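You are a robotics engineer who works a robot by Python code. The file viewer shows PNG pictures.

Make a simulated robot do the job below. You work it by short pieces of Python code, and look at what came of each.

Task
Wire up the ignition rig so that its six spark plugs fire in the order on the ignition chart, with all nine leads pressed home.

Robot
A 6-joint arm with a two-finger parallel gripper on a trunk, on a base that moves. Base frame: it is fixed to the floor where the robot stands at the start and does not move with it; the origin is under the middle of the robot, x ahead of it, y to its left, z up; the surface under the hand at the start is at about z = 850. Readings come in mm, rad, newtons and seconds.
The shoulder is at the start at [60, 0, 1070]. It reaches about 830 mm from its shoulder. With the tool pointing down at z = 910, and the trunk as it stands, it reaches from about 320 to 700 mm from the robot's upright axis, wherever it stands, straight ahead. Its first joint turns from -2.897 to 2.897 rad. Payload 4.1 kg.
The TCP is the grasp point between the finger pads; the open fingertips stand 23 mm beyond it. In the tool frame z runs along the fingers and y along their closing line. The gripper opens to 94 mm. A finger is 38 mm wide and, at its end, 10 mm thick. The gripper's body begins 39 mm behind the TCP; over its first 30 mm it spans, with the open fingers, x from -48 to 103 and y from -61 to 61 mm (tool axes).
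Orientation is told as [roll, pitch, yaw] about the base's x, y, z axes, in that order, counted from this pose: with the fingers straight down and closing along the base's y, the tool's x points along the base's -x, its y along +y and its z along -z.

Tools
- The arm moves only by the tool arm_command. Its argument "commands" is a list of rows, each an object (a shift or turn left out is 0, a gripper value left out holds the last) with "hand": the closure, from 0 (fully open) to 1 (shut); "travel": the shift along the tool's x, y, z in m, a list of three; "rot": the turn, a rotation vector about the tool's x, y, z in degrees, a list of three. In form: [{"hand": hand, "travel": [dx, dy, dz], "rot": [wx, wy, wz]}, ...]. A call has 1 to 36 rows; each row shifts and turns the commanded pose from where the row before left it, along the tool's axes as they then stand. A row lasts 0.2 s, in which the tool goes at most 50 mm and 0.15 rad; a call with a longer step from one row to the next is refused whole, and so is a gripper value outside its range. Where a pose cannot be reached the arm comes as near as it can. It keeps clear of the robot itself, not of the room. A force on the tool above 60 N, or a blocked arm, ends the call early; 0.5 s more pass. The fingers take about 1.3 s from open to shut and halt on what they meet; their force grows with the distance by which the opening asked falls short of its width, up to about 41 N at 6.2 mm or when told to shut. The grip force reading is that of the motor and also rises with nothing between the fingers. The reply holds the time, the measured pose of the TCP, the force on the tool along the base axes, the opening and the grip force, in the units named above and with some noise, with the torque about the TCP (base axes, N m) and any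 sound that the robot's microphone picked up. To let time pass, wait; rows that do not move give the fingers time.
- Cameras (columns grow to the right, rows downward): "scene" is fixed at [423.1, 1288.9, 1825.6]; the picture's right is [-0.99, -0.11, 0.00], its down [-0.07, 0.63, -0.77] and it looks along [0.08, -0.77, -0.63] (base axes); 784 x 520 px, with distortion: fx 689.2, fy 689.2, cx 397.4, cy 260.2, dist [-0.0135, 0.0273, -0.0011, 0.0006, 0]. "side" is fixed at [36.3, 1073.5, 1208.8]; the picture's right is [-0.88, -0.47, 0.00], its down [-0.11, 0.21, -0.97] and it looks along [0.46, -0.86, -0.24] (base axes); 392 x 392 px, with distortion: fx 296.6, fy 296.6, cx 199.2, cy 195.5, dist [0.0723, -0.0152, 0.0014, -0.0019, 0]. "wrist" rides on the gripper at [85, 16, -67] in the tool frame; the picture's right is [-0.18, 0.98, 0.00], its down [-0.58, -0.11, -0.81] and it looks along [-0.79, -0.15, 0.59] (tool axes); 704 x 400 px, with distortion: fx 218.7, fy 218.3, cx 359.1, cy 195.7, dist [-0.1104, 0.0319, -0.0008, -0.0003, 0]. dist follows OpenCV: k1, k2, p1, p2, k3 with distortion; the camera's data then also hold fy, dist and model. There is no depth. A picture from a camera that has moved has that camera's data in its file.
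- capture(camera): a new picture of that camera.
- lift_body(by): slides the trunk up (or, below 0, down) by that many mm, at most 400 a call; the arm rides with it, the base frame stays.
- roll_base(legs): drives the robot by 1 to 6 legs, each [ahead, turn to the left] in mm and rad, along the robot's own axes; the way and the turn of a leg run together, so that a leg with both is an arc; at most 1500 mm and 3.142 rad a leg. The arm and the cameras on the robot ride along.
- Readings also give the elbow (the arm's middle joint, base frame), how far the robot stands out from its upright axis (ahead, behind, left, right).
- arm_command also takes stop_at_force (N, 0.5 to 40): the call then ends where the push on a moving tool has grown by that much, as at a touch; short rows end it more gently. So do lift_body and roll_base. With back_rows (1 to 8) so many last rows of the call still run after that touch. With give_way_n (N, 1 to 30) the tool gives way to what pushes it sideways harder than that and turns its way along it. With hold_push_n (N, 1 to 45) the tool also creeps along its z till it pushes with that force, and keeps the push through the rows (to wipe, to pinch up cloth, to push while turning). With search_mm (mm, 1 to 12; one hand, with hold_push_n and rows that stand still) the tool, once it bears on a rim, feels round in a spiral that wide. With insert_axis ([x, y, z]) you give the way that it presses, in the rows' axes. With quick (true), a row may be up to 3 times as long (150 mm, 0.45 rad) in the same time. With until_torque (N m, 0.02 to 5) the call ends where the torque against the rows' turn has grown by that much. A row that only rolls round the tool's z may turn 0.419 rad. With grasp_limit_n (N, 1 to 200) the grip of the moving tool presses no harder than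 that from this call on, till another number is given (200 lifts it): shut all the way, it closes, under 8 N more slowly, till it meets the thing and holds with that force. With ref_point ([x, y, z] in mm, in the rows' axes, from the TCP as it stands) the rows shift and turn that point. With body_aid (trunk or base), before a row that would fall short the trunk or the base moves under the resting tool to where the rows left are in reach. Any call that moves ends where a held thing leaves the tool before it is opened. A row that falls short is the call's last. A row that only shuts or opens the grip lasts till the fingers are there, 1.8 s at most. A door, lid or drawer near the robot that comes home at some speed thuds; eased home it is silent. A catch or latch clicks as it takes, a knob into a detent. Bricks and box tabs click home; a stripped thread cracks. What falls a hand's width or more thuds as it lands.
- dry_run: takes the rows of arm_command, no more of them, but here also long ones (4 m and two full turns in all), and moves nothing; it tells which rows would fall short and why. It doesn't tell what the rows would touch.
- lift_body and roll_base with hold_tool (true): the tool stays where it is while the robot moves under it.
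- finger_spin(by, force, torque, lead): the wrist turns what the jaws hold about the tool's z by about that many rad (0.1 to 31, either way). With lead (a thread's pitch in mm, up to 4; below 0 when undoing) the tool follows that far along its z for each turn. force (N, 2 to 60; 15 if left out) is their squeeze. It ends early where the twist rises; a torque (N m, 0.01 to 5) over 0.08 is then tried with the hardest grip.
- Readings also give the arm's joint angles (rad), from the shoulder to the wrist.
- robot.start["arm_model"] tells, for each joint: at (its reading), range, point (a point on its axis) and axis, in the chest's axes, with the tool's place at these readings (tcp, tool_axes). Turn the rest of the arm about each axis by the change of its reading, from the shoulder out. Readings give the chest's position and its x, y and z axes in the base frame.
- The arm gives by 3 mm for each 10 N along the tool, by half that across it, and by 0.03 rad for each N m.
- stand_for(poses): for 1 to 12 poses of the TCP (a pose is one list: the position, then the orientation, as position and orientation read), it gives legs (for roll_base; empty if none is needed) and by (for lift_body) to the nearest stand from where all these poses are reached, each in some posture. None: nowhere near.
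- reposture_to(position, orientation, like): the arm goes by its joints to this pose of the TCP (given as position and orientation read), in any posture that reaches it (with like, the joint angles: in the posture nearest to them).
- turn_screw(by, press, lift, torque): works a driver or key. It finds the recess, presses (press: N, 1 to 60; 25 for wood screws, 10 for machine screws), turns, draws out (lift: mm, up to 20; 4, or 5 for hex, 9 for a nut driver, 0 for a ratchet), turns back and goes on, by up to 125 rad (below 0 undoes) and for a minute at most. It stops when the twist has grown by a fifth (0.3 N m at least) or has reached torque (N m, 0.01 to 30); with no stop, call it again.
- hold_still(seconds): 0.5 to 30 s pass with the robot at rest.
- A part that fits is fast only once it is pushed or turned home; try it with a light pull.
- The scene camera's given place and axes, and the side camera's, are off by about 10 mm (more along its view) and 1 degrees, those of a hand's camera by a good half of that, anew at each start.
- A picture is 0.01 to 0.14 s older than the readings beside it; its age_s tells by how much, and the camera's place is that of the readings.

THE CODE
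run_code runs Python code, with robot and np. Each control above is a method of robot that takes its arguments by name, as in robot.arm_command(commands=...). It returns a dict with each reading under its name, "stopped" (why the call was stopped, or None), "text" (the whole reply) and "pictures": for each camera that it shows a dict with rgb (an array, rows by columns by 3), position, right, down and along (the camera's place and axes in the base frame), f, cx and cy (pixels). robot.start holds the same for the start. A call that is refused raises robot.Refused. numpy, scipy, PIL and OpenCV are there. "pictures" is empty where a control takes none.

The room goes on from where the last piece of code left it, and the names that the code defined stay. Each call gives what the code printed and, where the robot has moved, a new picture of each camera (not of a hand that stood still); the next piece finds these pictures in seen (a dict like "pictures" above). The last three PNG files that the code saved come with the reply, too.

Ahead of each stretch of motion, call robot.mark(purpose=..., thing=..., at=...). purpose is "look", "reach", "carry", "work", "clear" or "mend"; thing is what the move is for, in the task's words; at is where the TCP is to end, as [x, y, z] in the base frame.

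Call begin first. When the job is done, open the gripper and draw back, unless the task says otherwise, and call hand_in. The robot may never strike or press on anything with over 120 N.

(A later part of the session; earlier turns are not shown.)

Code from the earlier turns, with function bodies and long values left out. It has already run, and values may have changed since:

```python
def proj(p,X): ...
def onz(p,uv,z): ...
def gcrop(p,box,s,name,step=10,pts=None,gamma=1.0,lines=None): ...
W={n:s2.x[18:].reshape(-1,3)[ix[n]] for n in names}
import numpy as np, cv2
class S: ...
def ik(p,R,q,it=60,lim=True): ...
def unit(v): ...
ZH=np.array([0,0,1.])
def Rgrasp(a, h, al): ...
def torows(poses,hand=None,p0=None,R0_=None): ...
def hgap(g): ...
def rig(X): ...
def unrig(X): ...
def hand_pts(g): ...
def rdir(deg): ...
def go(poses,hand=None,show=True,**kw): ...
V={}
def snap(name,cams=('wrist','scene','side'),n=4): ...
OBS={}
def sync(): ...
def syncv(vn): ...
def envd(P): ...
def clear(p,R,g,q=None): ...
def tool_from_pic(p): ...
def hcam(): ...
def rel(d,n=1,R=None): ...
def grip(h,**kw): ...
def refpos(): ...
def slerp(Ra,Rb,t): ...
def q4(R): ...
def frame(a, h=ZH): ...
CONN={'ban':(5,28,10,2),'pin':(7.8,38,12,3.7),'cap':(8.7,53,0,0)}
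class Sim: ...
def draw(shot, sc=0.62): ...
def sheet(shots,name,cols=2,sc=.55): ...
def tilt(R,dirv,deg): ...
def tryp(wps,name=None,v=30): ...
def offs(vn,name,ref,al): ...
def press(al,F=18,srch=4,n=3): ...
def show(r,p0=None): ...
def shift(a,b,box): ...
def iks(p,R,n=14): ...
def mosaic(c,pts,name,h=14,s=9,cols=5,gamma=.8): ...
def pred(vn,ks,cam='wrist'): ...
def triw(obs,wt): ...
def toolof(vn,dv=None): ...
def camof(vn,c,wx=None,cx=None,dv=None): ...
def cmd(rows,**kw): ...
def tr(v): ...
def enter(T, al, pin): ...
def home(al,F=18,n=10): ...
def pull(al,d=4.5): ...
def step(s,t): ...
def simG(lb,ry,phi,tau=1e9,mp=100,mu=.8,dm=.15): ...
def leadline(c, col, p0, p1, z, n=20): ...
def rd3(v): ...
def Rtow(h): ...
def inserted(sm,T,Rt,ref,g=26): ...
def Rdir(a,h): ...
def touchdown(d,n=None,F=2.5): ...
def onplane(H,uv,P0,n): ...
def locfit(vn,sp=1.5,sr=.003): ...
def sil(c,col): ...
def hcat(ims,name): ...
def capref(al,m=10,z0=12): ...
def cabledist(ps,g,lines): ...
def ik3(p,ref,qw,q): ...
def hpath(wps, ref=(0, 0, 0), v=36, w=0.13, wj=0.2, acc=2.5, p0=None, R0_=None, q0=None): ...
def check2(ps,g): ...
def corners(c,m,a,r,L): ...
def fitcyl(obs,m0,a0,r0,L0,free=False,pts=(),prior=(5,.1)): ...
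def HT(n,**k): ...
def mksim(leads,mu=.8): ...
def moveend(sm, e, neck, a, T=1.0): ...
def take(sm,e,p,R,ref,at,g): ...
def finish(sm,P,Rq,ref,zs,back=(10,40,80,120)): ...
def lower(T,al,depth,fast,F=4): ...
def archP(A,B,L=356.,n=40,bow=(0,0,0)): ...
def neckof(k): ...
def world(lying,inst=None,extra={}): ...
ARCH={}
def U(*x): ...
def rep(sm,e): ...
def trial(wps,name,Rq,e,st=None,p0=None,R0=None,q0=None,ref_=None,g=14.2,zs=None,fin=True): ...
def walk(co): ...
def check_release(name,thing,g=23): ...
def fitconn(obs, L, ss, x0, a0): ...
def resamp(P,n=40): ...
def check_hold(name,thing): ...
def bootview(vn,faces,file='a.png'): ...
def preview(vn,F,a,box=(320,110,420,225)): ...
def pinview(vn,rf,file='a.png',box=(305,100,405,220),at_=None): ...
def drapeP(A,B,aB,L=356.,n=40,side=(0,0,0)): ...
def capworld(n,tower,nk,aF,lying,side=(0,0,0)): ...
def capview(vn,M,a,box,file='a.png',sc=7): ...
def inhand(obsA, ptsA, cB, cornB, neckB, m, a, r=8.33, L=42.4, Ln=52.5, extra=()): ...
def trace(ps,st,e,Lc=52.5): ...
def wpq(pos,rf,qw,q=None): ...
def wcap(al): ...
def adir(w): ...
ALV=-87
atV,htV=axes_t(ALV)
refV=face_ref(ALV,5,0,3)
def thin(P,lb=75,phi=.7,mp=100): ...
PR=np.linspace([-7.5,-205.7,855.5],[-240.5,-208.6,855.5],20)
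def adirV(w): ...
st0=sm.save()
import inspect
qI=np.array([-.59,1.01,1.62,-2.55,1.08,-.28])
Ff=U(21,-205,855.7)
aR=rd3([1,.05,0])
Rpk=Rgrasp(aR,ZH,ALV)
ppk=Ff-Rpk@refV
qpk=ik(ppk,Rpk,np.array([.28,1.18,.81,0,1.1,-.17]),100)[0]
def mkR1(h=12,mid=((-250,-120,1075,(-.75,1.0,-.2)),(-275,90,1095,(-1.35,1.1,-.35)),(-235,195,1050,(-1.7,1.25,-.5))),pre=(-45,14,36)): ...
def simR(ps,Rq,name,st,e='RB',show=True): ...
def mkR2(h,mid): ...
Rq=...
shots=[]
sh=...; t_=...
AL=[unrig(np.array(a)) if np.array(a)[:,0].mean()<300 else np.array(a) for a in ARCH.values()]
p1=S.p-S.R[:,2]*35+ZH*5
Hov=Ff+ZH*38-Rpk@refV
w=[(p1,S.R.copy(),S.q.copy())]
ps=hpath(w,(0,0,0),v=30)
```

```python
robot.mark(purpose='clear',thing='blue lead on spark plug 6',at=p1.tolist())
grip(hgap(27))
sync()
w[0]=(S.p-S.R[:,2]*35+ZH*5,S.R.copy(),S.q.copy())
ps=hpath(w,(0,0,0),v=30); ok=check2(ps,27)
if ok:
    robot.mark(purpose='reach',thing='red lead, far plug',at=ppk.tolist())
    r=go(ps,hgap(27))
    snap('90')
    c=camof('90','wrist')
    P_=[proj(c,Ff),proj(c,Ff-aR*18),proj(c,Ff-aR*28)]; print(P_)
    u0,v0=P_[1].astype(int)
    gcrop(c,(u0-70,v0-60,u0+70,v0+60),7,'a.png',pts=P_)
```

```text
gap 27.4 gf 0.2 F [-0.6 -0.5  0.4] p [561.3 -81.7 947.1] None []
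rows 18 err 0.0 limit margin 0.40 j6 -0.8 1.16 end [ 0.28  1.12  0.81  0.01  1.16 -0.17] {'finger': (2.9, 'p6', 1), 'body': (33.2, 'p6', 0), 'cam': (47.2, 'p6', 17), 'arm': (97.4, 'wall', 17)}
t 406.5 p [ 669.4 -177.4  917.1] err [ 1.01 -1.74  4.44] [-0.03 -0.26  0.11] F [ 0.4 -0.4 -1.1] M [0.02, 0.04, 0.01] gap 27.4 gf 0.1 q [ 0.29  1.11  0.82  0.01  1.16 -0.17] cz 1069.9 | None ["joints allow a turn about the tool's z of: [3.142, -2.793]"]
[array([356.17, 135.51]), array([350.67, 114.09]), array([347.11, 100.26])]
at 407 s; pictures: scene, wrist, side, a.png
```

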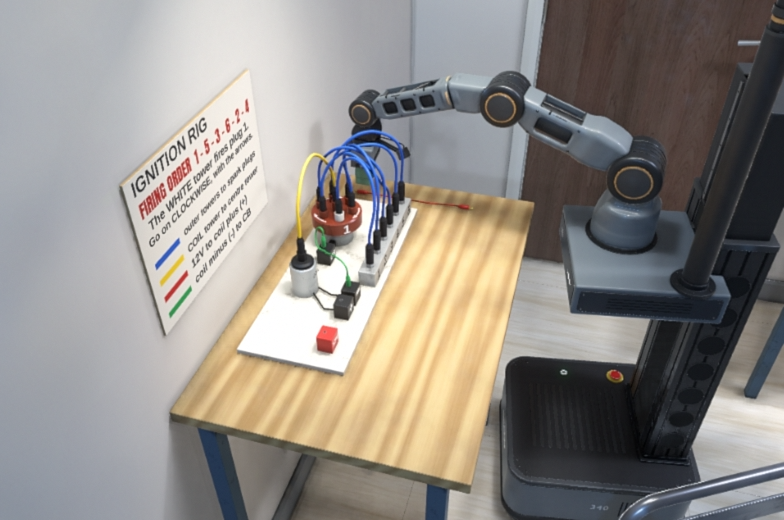

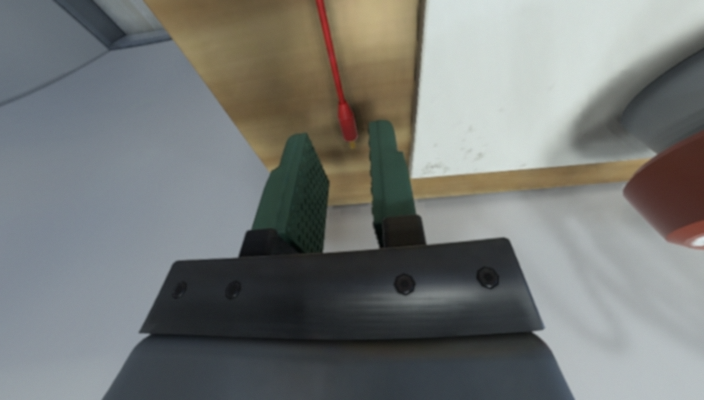

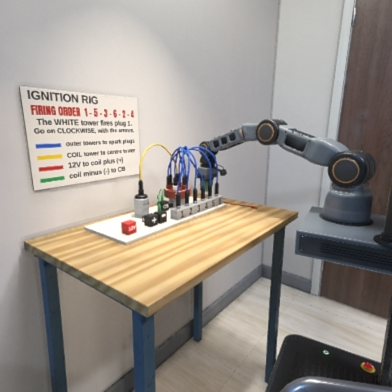

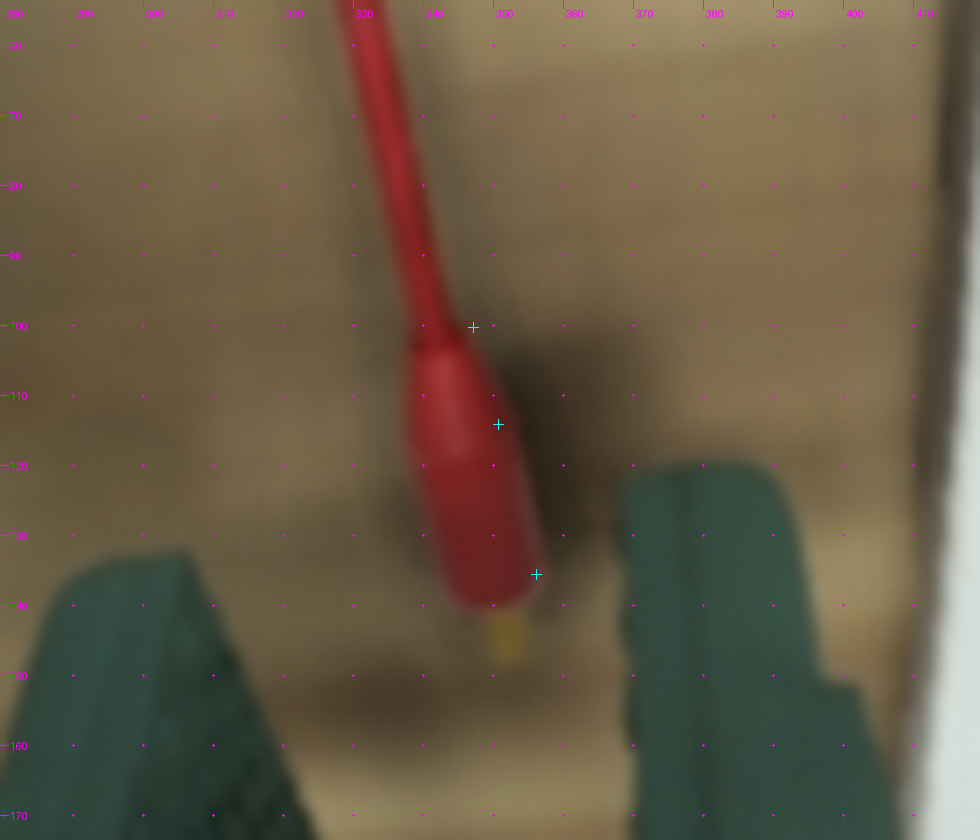

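```python
c=camof('90','wrist')
Fm=onz(c,np.array([350.3,135.9]),855.6); Nm=onz(c,np.array([341.9,101.3]),855.6); Sm=onz(c,np.array([345.4,114.6]),855.6); Pm=onz(c,np.array([352.3,147.6]),855.6)
print(rig(Fm),rig(Sm),rig(Nm),rig(Pm),np.linalg.norm(Fm-Nm),np.linalg.norm(Fm-Pm))
aM=unit(Pm-Nm); print(S.Rr.T@aM)
def banL(F,a):
    b=unit(np.cross(a,[.1,.2,1])); d=np.cross(a,b); t=np.linspace(0,2*np.pi,25)
    ring=lambda s,r:F+a*s+r*(np.cos(t)[:,None]*b+np.sin(t)[:,None]*d)
    return [ring(0,5),ring(-18,5),ring(-28,2.5),ring(11,2)]
gcrop(c,(320,80,380,160),11,'a.png',lines=[proj(c,L) for L in banL(Fm,aM)])
print(CONN)
```

```text
[  20.84 -209.08  855.6 ] [   2.99 -209.25  855.6 ] [  -6.67 -209.59  855.6 ] [  32.18 -209.47  855.6 ] 27.514913322146068 11.345546632037566
[1. 0. 0.]
{'ban': (5, 28, 10, 2), 'pin': (7.5, 38, 14, 3.2), 'cap': (8.5, 52.5, 0, 0)}
at 407 s; pictures: a.png
```

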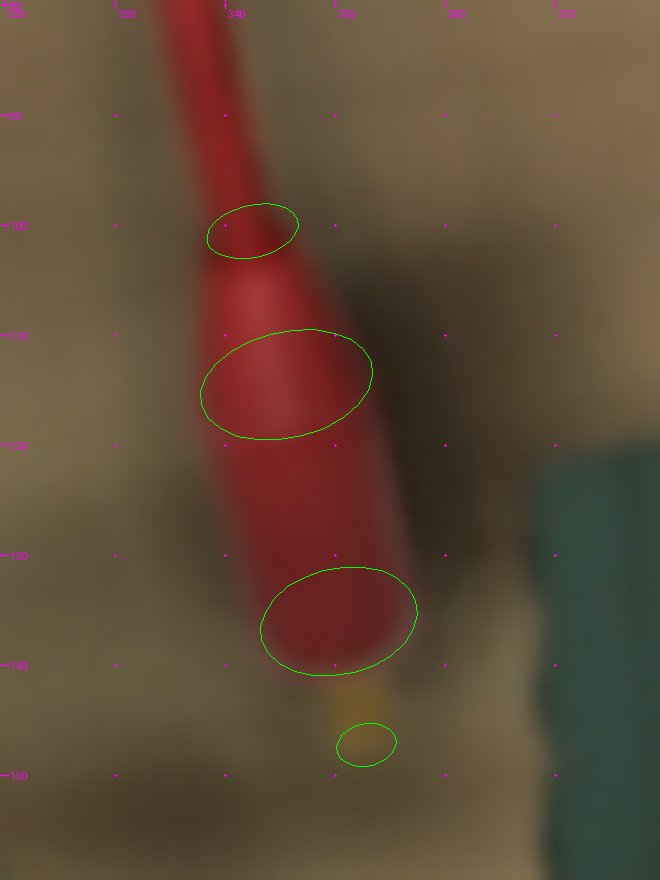

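```python
Ff=Fm-aM*.1; aR=rd3([1,.012,0]); Rpk=Rgrasp(aR,ZH,ALV); ppk=Ff-Rpk@refV
sync()
ps=hpath([(ppk+ZH*18,Rpk,S.q.copy()),(ppk+ZH*4,Rpk,S.q.copy())],(0,0,0),v=14,acc=1.5); check2(ps,27)
robot.mark(purpose='reach',thing='red lead, far plug',at=ppk.tolist())
r=go(ps,hgap(22)); print(S.p-ppk)
if not r['stopped']:
    r=touchdown(9); print(S.p-ppk)
snap('91'); c=camof('91','wrist')
gcrop(c,(280,90,430,220),7,'a.png',lines=[proj(c,L) for L in banL(Ff,aR)])
```

```text
rows 5 err 0.0 limit margin 0.77 j6 1.11 1.16 end [ 0.29  1.18  0.81  0.01  1.11 -0.14] {'finger': (4.1, 'table', 4), 'body': (54.7, 'board', 4), 'cam': (44.5, 'p6', 2), 'arm': (88.9, 'p6', 4)}
t 407.9 p [ 667.6 -178.7  878.5] err [ 0.02  0.07 -0.06] [ 0.01 -0.33 -0.06] F [ 0.1 -0.5 -0.8] M [0.04, -0.02, 0.02] gap 22.5 gf 0.1 q [ 0.29  1.16  0.83  0.01  1.09 -0.14] cz 1069.9 | None ["joints allow a turn about the tool's z of: [3.142, -2.793]"]
[0.02 0.07 3.94]
t 409.6 moved [-1.05  0.84 -4.3 ] F [ 0.87 -0.36  0.7 ] M [-0.02 -0.   -0.03] gap 22.5 ["stopped in row 6: the force on the tool changed by as much as was asked; the commanded pose now lies on the row's line, as far along as the tool got"]
[-0.88  1.07 -0.36]
at 410 s; pictures: scene, wrist, side, a.png
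```

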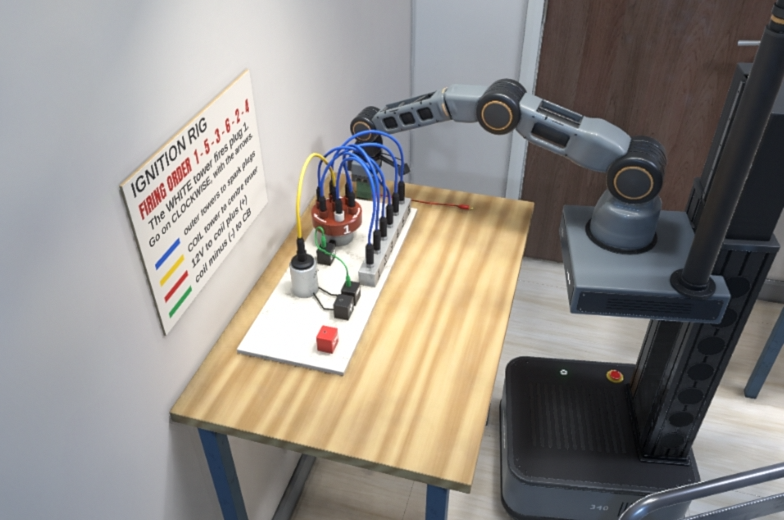

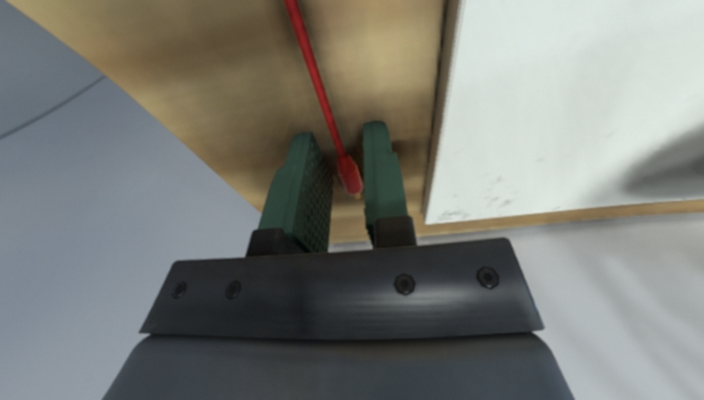

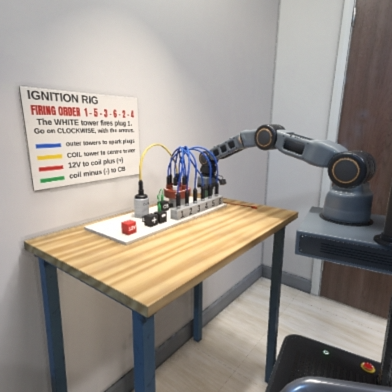

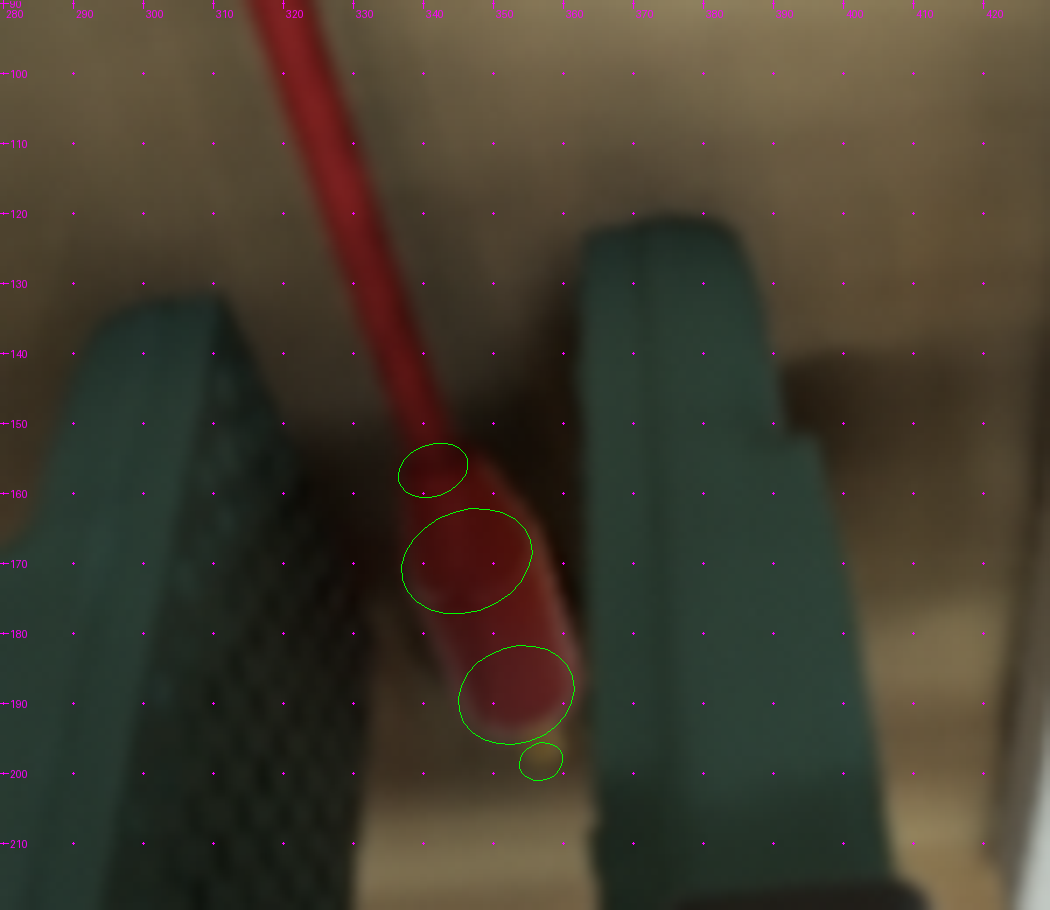

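```python
robot.mark(purpose='reach',thing='red lead, far plug',at=S.p.tolist())
grip(1.0)
snap('92'); c=camof('92','wrist')
hc=hcam(); hc['rgb']=c['rgb']
gcrop(c,(280,90,430,220),7,'a.png',lines=[proj(hc,L) for L in banL(refV,atV)],gamma=.6)
print(S.R.T@(Ff-S.p))
```

```text
gap 8.9 gf 41.2 F [ 0.  -0.2  0.8] p [ 666.7 -177.6  874.2] None []
[-23.11  -1.01  19.97]
at 410 s; pictures: scene, wrist, side, a.png
```

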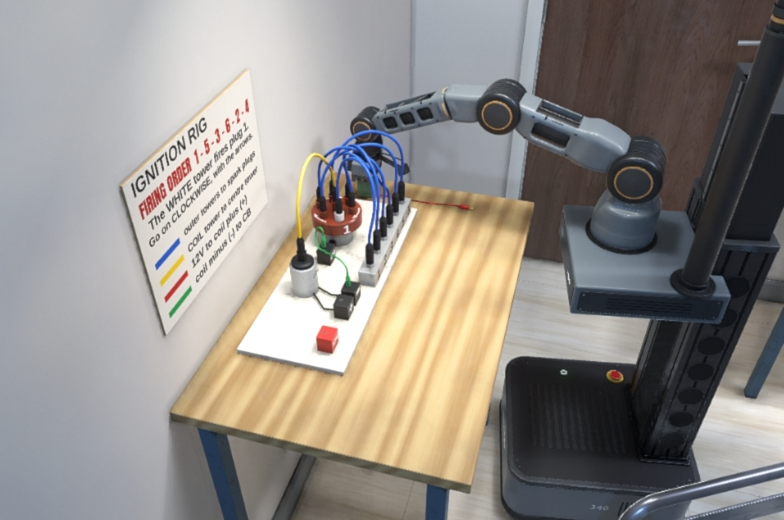

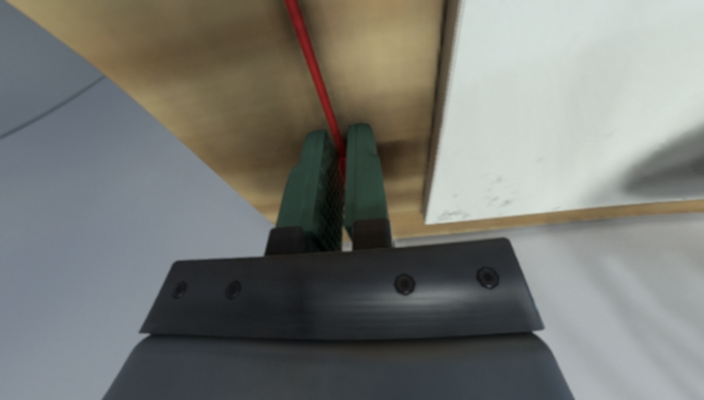

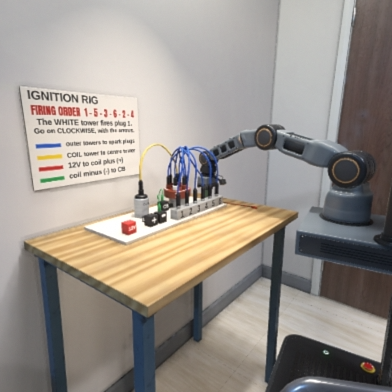

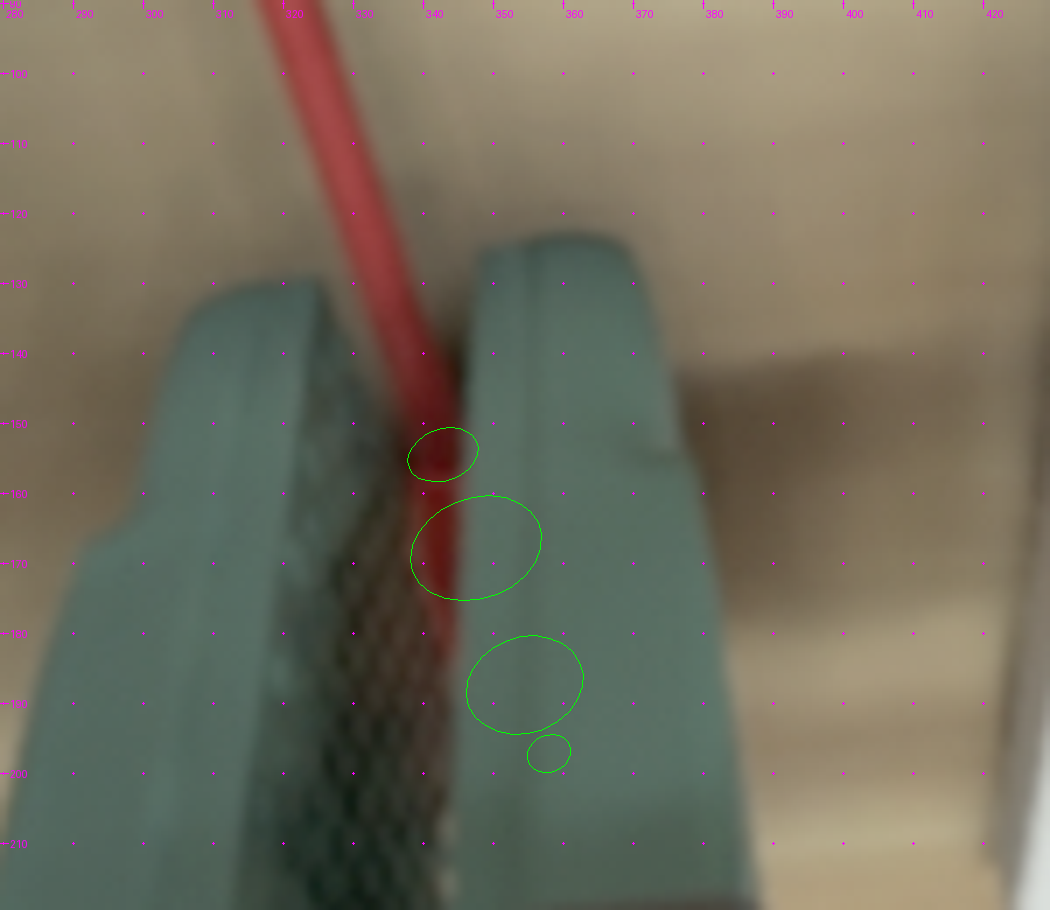

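```python
sync()
refR=np.array([-22.4,0,20.0]); h=2
Rq=Rgrasp(-ZH,rdir(h),ALV); qq=ik(W['12V']-Rq@refR,Rq,qI,100)[0]
F0=S.p+S.R@refR
def mkR3(mid,so=105,up=32):
    w=[(F0+rd3([-10,1,45]) if False else F0-rd3([1,0,0])*10+ZH*45,S.R.copy(),S.q.copy())]; q=S.q.copy()
    w.append(wpq(U(-110,-213,1005),refR,(-.15,1.1,-.15),q)); q=w[-1][2]
    for u,v,z,qw in mid:
        w.append(wpq(U(u,v,z),refR,qw,q)); q=w[-1][2]
    w.append((W['12V']+rdir(h)*so+ZH*up,Rq,qq)); return w
w=mkR3(((-250,-110,1065,(-.65,1.0,-.15)),(-305,130,1085,(-1.2,1.1,-.1)),(-302,312,1048,(-1.5,1.3,-.12)),(-255,345,975,(-1.68,1.26,-.38))))
for x in w: print(rig(x[0]).round(0),adirV(x))
ps=hpath(w,refR,v=42); check2(ps,9.1); psR=ps; print(cabledist(ps,9.1,AL))
ext=[(W['12V']+rdir(h)*d+ZH*z-Rq@refR,Rq) for d,z in ((105,32),(105,32),(105,32),(95,31),(75,29),(52,27),(30,25),(12,22))]
shots=[]
PR2=PR.copy(); PR2[:,1]=np.linspace(-209.3,-208.6,len(PR))
for lb,phi in ((40,.3),(55,.7),(75,.3),(75,.7),(95,.5)):
    sm=thin(PR2,lb,phi); take(sm,'RA',S.p,S.R,refR,atV,9.1); st=sm.save()
    t_,sh=simR(ps+ext,Rq,'12V',st); shots.append(sh[-2])
sheet(shots,'a.png')
r=robot.dry_run(commands=torows(psR,1.0)); print(r['text'])
```

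```text
[  10. -208.  901.] (array([1.  , 0.01, 0.01]), array([-0.01, -0.  ,  1.  ]), array([ 0.29,  1.17,  0.83,  0.01,  1.08, -0.14]))
[-110. -213. 1005.] (array([ 0.99,  0.1 , -0.08]), array([0.06, 0.14, 0.99]), array([ 0.28,  0.53,  1.51, -0.15,  1.1 , -0.15]))
[-250. -110. 1065.] (array([ 0.73,  0.66, -0.2 ]), array([-0.21,  0.49,  0.84]), array([-0.13, -0.03,  2.16, -0.65,  1.  , -0.15]))
[-305.  130. 1085.] (array([ 0.01,  0.86, -0.52]), array([-0.8 ,  0.32,  0.51]), array([-0.88,  0.06,  2.17, -1.2 ,  1.1 , -0.1 ]))
[-302.  312. 1048.] (array([-0.02,  0.69, -0.73]), array([-0.97,  0.18,  0.19]), array([-1.1 ,  0.6 ,  1.71, -1.5 ,  1.3 , -0.12]))
[-255.  345.  975.] (array([-0.06,  0.38, -0.92]), array([-0.99,  0.09,  0.1 ]), array([-1.04,  0.86,  1.52, -1.68,  1.26, -0.38]))
[-199.  343.  931.] (array([-0.,  0., -1.]), array([-1.  ,  0.03, -0.  ]), array([-0.78,  1.29,  0.99, -1.94,  1.1 , -0.79]))
rows 33 err 0.0 limit margin 0.32 j6 1.0 1.3 end [-0.94  1.05  1.37 -1.86  1.26 -0.68] {'finger': (7.9, 'table', 0), 'body': (57.9, 'table', 32), 'cam': (43.4, 'p6', 0), 'arm': (51.0, 'table', 32)}
[99, 98, 102, 93, 92, 91, 87, 93, 99, 109, 116, 120, 117, 119, 119, 116, 119, 130, 144, 158, 177, 184, 194, 208, 222, 228, 227, 225, 222, 219, 215, 213, 212]
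face [-267.  232.  856.] az -29 dz 0.01
face [-245.  231.  857.] az -26 dz 0.06
face [-253.  229.  856.] az -6 dz -0.13
face [-226.  251.  856.] az -6 dz -0.00
face [-213.  212.  856.] az -6 dz -0.32
every row is in reach
at 410 s; pictures: scene, wrist, side, a.png
```

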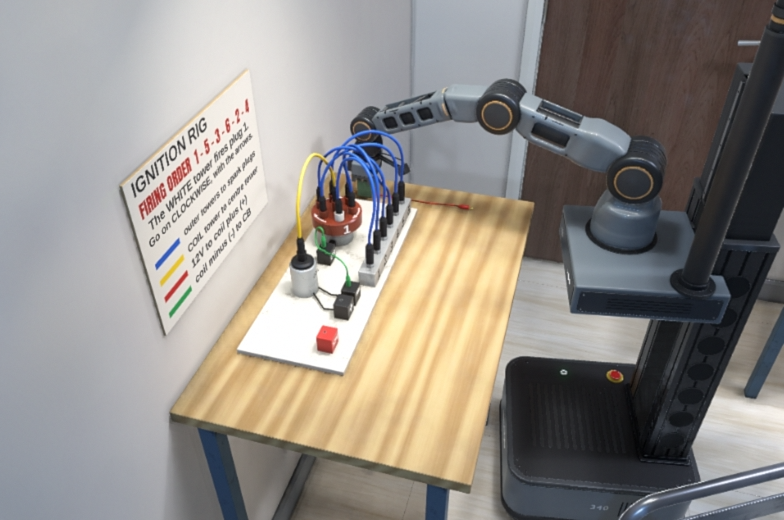

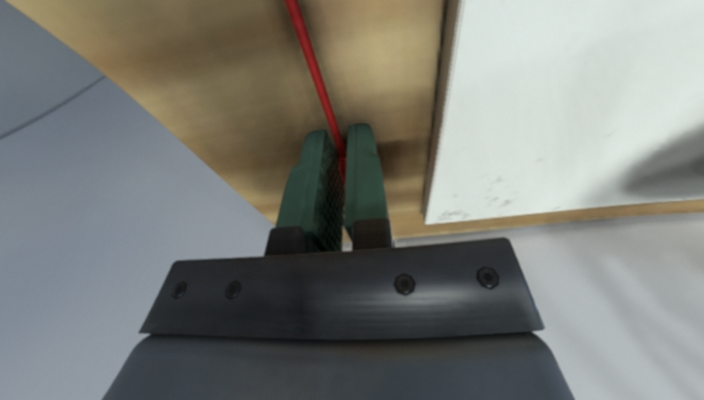

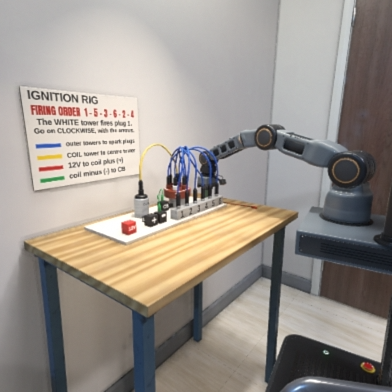

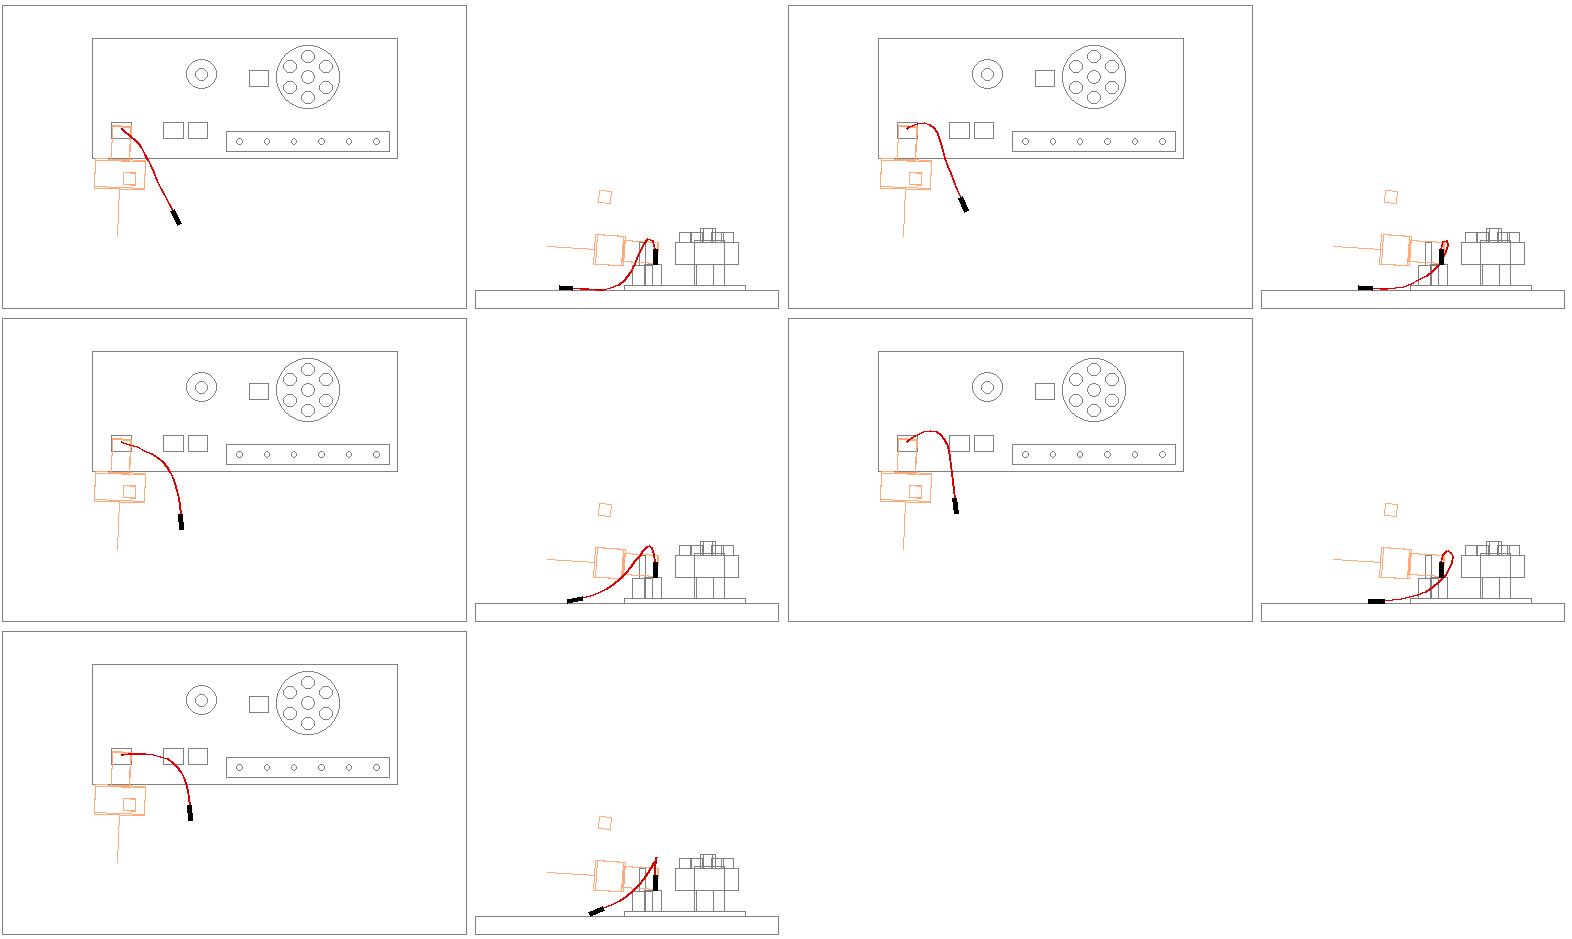

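```python
robot.mark(purpose='carry',thing='red lead, first plug to 12V',at=(W['12V']-Rq@refR).tolist())
r=go(psR,1.0)
snap('93'); c=camof('93','wrist')
ks=[k for k in ('12V','plus','minus','coil') if k in W]; pr=pred('93',ks); print(pr)
gcrop(c,(230,20,560,200),4.5,'a.png',pts=list(pr.values()),step=20)
gcrop(V['93']['scene'],(270,250,480,400),6,'b.png',step=20)
gcrop(V['93']['side'],(90,170,250,270),8,'c.png',step=20)
```

```text
t 417.3 p [547.9 400.7 955.5] err [ 1.08 -1.08  1.48] [-0.04  0.09  0.18] F [0.2 0.6 0. ] M [0.02, 0.02, 0.0] gap 8.9 gf 40.9 q [-0.94  1.05  1.38 -1.87  1.25 -0.68] cz 1069.9 | None ["joints allow a turn about the tool's z of: [3.665, -2.269]"]
{'12V': array([360.67, 120.59]), 'plus': array([458.3 , 104.82]), 'minus': array([505.25,  98.06]), 'coil': array([489.66, -20.01])}
at 417 s; pictures: scene, wrist, side, a.png, b.png, c.png
```

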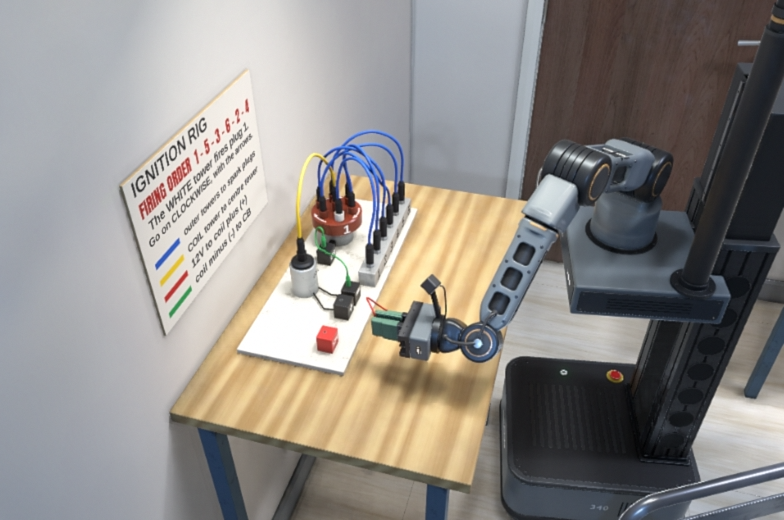

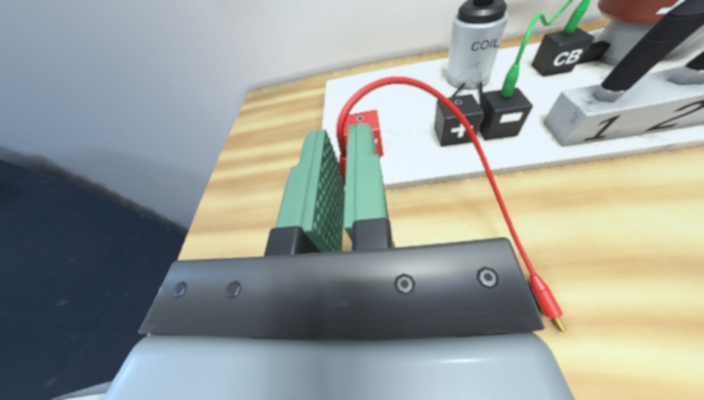

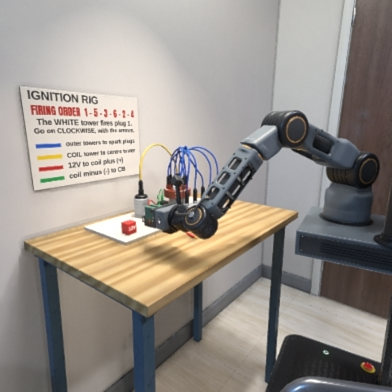

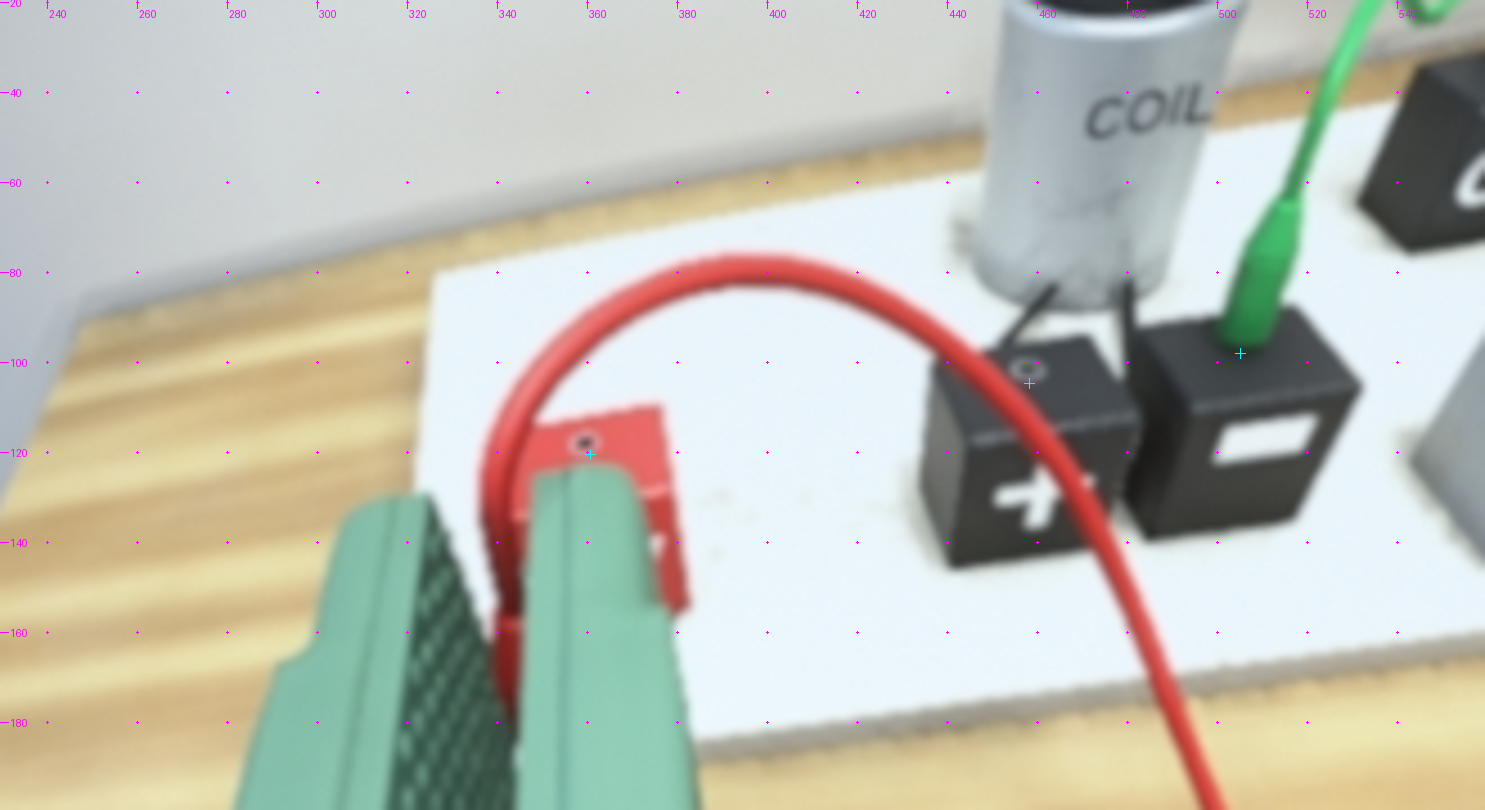

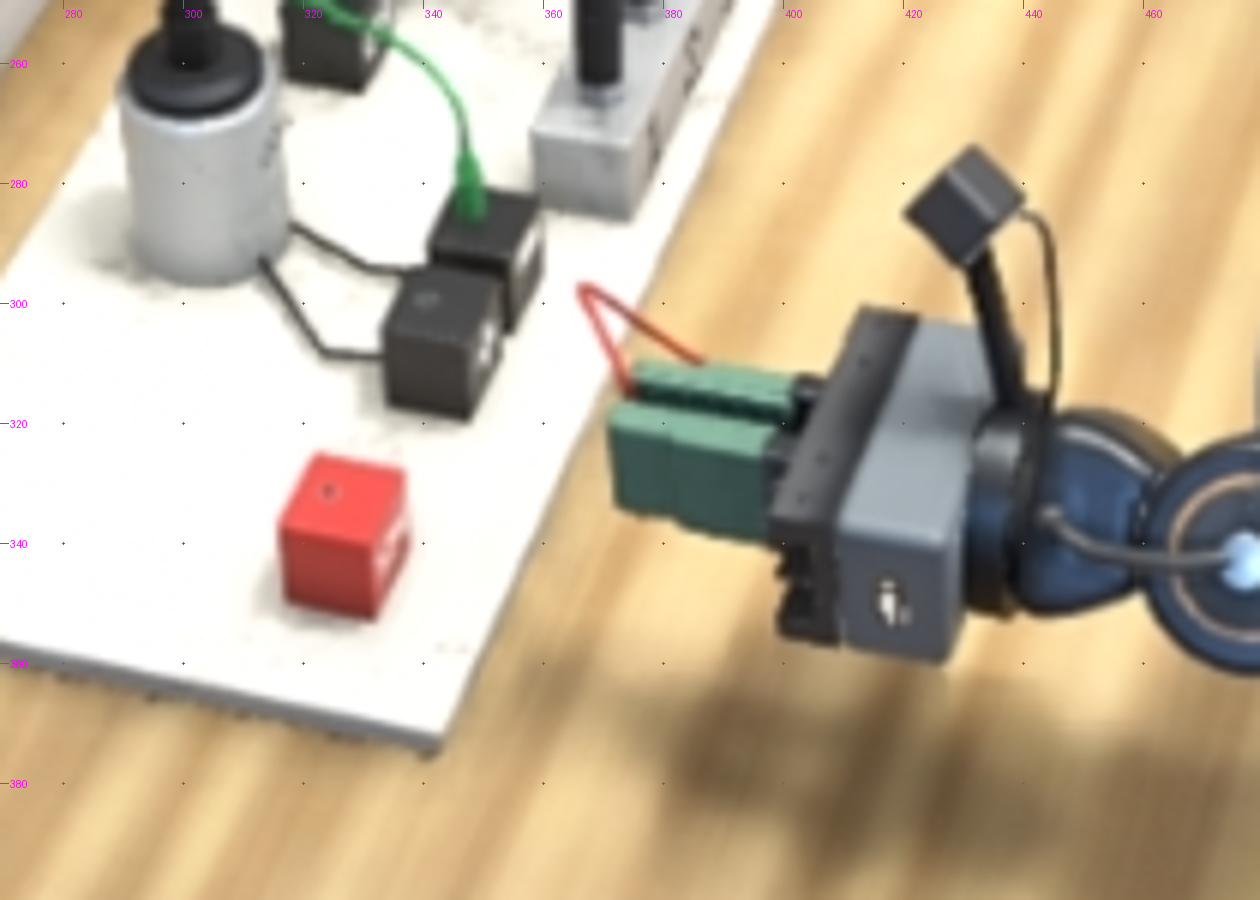

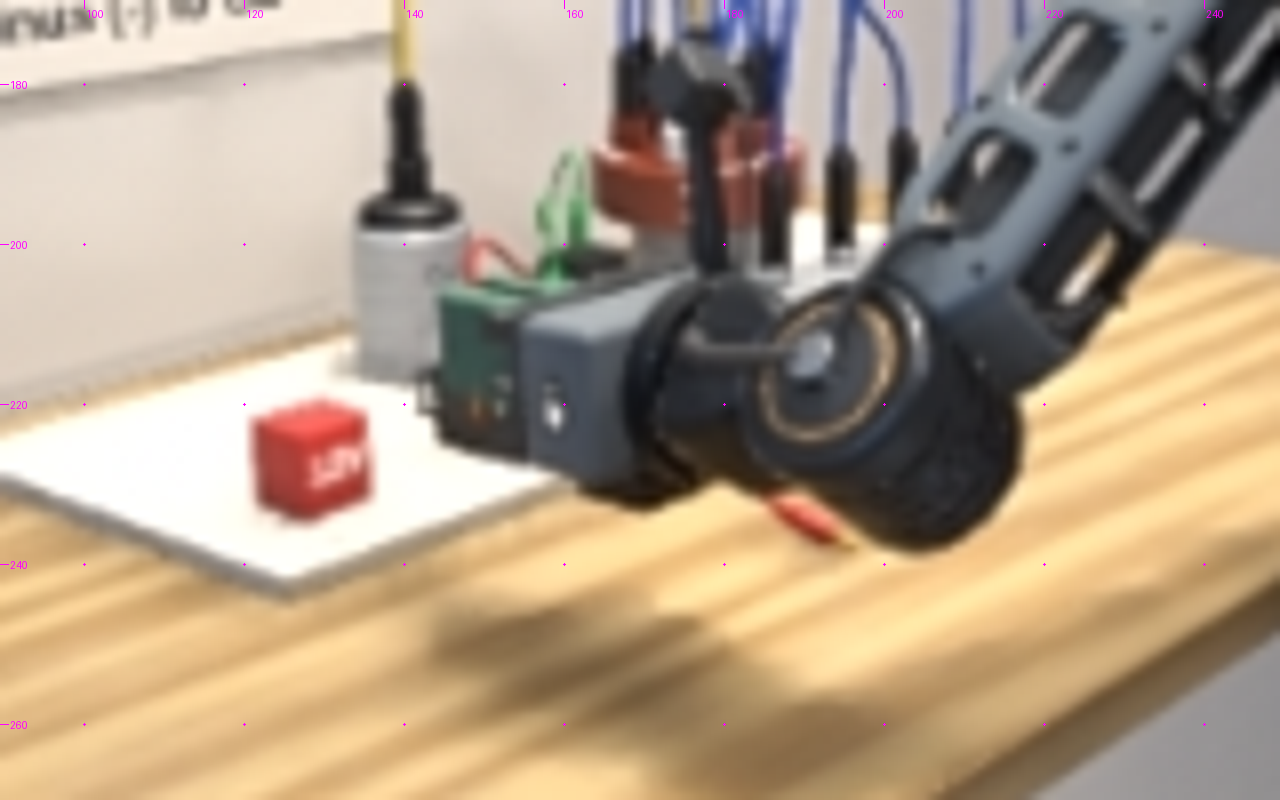

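```python
print({k:rig(v).round(1).tolist() for k,v in W.items()})
for k,v in S.dv.items(): print(k,(np.array(v)*[1,1,1,57.3,57.3,57.3]).round(2))
print(S.wx*[1,1,1,57.3,57.3,57.3])
print({k:list(v.keys()) for k,v in OBS.items() if any(n in v for n in ('12V','plus'))})
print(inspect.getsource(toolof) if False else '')
c=camof('93','wrist'); pr={k:proj(c,v) for k,v in W.items()}; pr={k:v for k,v in pr.items() if 0<v[0]<704 and 0<v[1]<400}; print(pr)
gcrop(c,(310,0,704,200),4,'a.png',pts=list(pr.values()),step=20)
```

```text
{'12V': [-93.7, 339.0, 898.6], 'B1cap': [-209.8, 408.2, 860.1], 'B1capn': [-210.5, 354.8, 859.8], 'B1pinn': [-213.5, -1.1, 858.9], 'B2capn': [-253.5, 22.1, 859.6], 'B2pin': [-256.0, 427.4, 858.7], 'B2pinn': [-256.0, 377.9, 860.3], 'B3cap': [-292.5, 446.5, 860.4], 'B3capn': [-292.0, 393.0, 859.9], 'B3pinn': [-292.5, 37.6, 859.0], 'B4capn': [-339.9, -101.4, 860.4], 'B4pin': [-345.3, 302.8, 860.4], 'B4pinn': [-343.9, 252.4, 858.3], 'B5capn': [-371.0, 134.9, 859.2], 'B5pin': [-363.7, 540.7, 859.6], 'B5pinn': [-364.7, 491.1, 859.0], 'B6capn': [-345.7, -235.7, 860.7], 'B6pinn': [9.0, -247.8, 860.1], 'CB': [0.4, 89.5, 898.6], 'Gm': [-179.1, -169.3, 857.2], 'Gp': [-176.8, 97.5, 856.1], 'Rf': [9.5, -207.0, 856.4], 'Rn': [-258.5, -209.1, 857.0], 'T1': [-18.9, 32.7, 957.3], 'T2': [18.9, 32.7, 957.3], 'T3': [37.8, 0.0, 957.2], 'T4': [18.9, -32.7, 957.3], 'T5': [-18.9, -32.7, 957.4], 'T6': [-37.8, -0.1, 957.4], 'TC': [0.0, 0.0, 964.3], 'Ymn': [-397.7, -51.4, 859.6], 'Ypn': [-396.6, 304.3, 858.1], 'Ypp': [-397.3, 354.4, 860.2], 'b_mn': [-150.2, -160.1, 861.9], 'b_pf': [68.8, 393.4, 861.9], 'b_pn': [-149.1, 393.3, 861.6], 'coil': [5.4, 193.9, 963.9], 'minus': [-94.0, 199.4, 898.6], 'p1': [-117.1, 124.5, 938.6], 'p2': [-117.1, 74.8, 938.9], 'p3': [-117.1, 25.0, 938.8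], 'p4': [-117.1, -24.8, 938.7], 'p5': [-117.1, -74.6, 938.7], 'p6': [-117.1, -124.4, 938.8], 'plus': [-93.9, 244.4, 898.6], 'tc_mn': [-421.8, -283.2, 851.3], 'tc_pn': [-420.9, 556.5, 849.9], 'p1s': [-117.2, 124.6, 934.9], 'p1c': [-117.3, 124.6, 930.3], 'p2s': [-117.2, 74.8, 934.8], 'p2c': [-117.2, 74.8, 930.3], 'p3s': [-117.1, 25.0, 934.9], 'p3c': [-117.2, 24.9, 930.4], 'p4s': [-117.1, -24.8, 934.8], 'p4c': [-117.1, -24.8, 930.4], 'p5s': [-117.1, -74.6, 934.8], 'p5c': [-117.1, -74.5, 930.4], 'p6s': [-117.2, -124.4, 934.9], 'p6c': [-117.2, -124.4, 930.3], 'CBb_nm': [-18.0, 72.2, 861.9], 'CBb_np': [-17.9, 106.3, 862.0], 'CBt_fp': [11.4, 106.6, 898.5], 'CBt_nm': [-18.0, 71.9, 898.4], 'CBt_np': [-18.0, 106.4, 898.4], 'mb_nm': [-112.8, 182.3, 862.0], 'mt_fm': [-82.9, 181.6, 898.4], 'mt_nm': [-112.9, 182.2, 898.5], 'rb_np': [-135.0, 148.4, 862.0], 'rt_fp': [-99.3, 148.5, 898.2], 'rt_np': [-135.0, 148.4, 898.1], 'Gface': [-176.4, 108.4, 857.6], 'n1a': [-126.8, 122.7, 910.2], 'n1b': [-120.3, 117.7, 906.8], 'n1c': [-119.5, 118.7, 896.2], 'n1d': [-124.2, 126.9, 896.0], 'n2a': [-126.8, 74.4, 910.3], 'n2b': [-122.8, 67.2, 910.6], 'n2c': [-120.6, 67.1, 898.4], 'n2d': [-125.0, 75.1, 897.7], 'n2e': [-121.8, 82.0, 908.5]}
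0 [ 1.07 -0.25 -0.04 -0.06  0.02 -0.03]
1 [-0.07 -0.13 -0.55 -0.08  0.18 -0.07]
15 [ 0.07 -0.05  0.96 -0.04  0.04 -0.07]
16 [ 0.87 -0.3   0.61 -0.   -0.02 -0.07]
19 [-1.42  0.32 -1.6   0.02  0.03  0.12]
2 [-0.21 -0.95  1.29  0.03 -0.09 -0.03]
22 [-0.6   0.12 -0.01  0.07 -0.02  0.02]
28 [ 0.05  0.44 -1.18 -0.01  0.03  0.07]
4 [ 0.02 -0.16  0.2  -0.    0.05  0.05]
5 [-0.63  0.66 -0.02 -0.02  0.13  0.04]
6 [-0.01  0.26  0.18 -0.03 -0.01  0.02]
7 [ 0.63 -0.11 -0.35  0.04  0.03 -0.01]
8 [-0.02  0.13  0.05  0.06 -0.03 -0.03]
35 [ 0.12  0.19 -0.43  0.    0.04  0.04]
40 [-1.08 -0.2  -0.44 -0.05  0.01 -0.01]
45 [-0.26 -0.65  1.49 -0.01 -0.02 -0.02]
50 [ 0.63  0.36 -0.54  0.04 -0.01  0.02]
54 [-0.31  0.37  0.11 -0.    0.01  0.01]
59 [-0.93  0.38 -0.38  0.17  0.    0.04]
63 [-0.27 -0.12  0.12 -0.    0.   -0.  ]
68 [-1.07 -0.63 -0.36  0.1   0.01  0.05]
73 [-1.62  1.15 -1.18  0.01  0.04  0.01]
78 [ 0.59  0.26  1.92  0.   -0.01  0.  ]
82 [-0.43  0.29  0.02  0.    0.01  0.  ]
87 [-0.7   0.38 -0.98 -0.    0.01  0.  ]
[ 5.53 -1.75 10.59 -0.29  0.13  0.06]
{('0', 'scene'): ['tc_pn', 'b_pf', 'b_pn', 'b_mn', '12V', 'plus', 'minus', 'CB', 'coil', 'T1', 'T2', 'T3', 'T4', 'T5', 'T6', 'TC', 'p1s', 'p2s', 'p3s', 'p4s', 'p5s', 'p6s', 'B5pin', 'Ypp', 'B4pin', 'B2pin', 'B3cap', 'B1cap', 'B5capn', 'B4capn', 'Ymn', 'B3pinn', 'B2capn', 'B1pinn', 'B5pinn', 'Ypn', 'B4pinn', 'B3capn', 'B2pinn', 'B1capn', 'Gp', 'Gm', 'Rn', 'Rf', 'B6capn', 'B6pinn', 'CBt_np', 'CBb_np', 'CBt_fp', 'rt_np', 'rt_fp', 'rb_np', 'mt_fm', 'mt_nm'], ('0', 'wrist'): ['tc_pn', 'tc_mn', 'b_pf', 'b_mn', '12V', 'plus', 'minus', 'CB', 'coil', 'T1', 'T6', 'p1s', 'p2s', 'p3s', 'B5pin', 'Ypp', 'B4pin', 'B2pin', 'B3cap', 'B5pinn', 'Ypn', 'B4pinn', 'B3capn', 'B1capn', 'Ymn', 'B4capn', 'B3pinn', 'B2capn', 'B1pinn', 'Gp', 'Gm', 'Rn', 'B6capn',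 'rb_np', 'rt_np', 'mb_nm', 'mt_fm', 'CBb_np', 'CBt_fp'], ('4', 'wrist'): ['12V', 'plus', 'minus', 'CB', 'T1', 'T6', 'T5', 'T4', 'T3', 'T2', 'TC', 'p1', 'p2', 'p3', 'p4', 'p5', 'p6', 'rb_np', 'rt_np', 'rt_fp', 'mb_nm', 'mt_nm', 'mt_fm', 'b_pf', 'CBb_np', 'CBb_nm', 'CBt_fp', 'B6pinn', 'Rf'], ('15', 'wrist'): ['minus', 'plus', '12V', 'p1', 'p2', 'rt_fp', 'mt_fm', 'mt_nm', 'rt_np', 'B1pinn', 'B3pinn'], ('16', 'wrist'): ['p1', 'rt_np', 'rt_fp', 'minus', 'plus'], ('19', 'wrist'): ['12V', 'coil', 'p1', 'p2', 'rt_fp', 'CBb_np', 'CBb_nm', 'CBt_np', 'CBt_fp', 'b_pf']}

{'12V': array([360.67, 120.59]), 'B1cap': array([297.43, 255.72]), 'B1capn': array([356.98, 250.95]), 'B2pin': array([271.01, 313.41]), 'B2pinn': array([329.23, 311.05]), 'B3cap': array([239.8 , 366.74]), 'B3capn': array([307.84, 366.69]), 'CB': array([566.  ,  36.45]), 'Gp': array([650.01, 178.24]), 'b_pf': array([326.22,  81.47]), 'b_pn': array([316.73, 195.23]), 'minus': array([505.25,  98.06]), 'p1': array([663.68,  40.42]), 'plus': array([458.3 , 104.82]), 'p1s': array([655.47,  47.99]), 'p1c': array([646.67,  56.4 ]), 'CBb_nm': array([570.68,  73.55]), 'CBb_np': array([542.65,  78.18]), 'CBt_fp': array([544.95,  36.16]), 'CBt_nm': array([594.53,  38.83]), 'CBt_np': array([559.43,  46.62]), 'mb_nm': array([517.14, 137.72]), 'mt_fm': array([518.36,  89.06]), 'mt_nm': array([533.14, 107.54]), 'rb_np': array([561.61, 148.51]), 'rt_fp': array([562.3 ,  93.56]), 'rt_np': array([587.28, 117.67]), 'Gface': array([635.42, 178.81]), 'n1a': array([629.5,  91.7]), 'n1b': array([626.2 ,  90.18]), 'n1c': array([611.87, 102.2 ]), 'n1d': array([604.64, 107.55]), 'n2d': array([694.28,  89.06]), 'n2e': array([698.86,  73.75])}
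at 417 s; pictures: a.png
```

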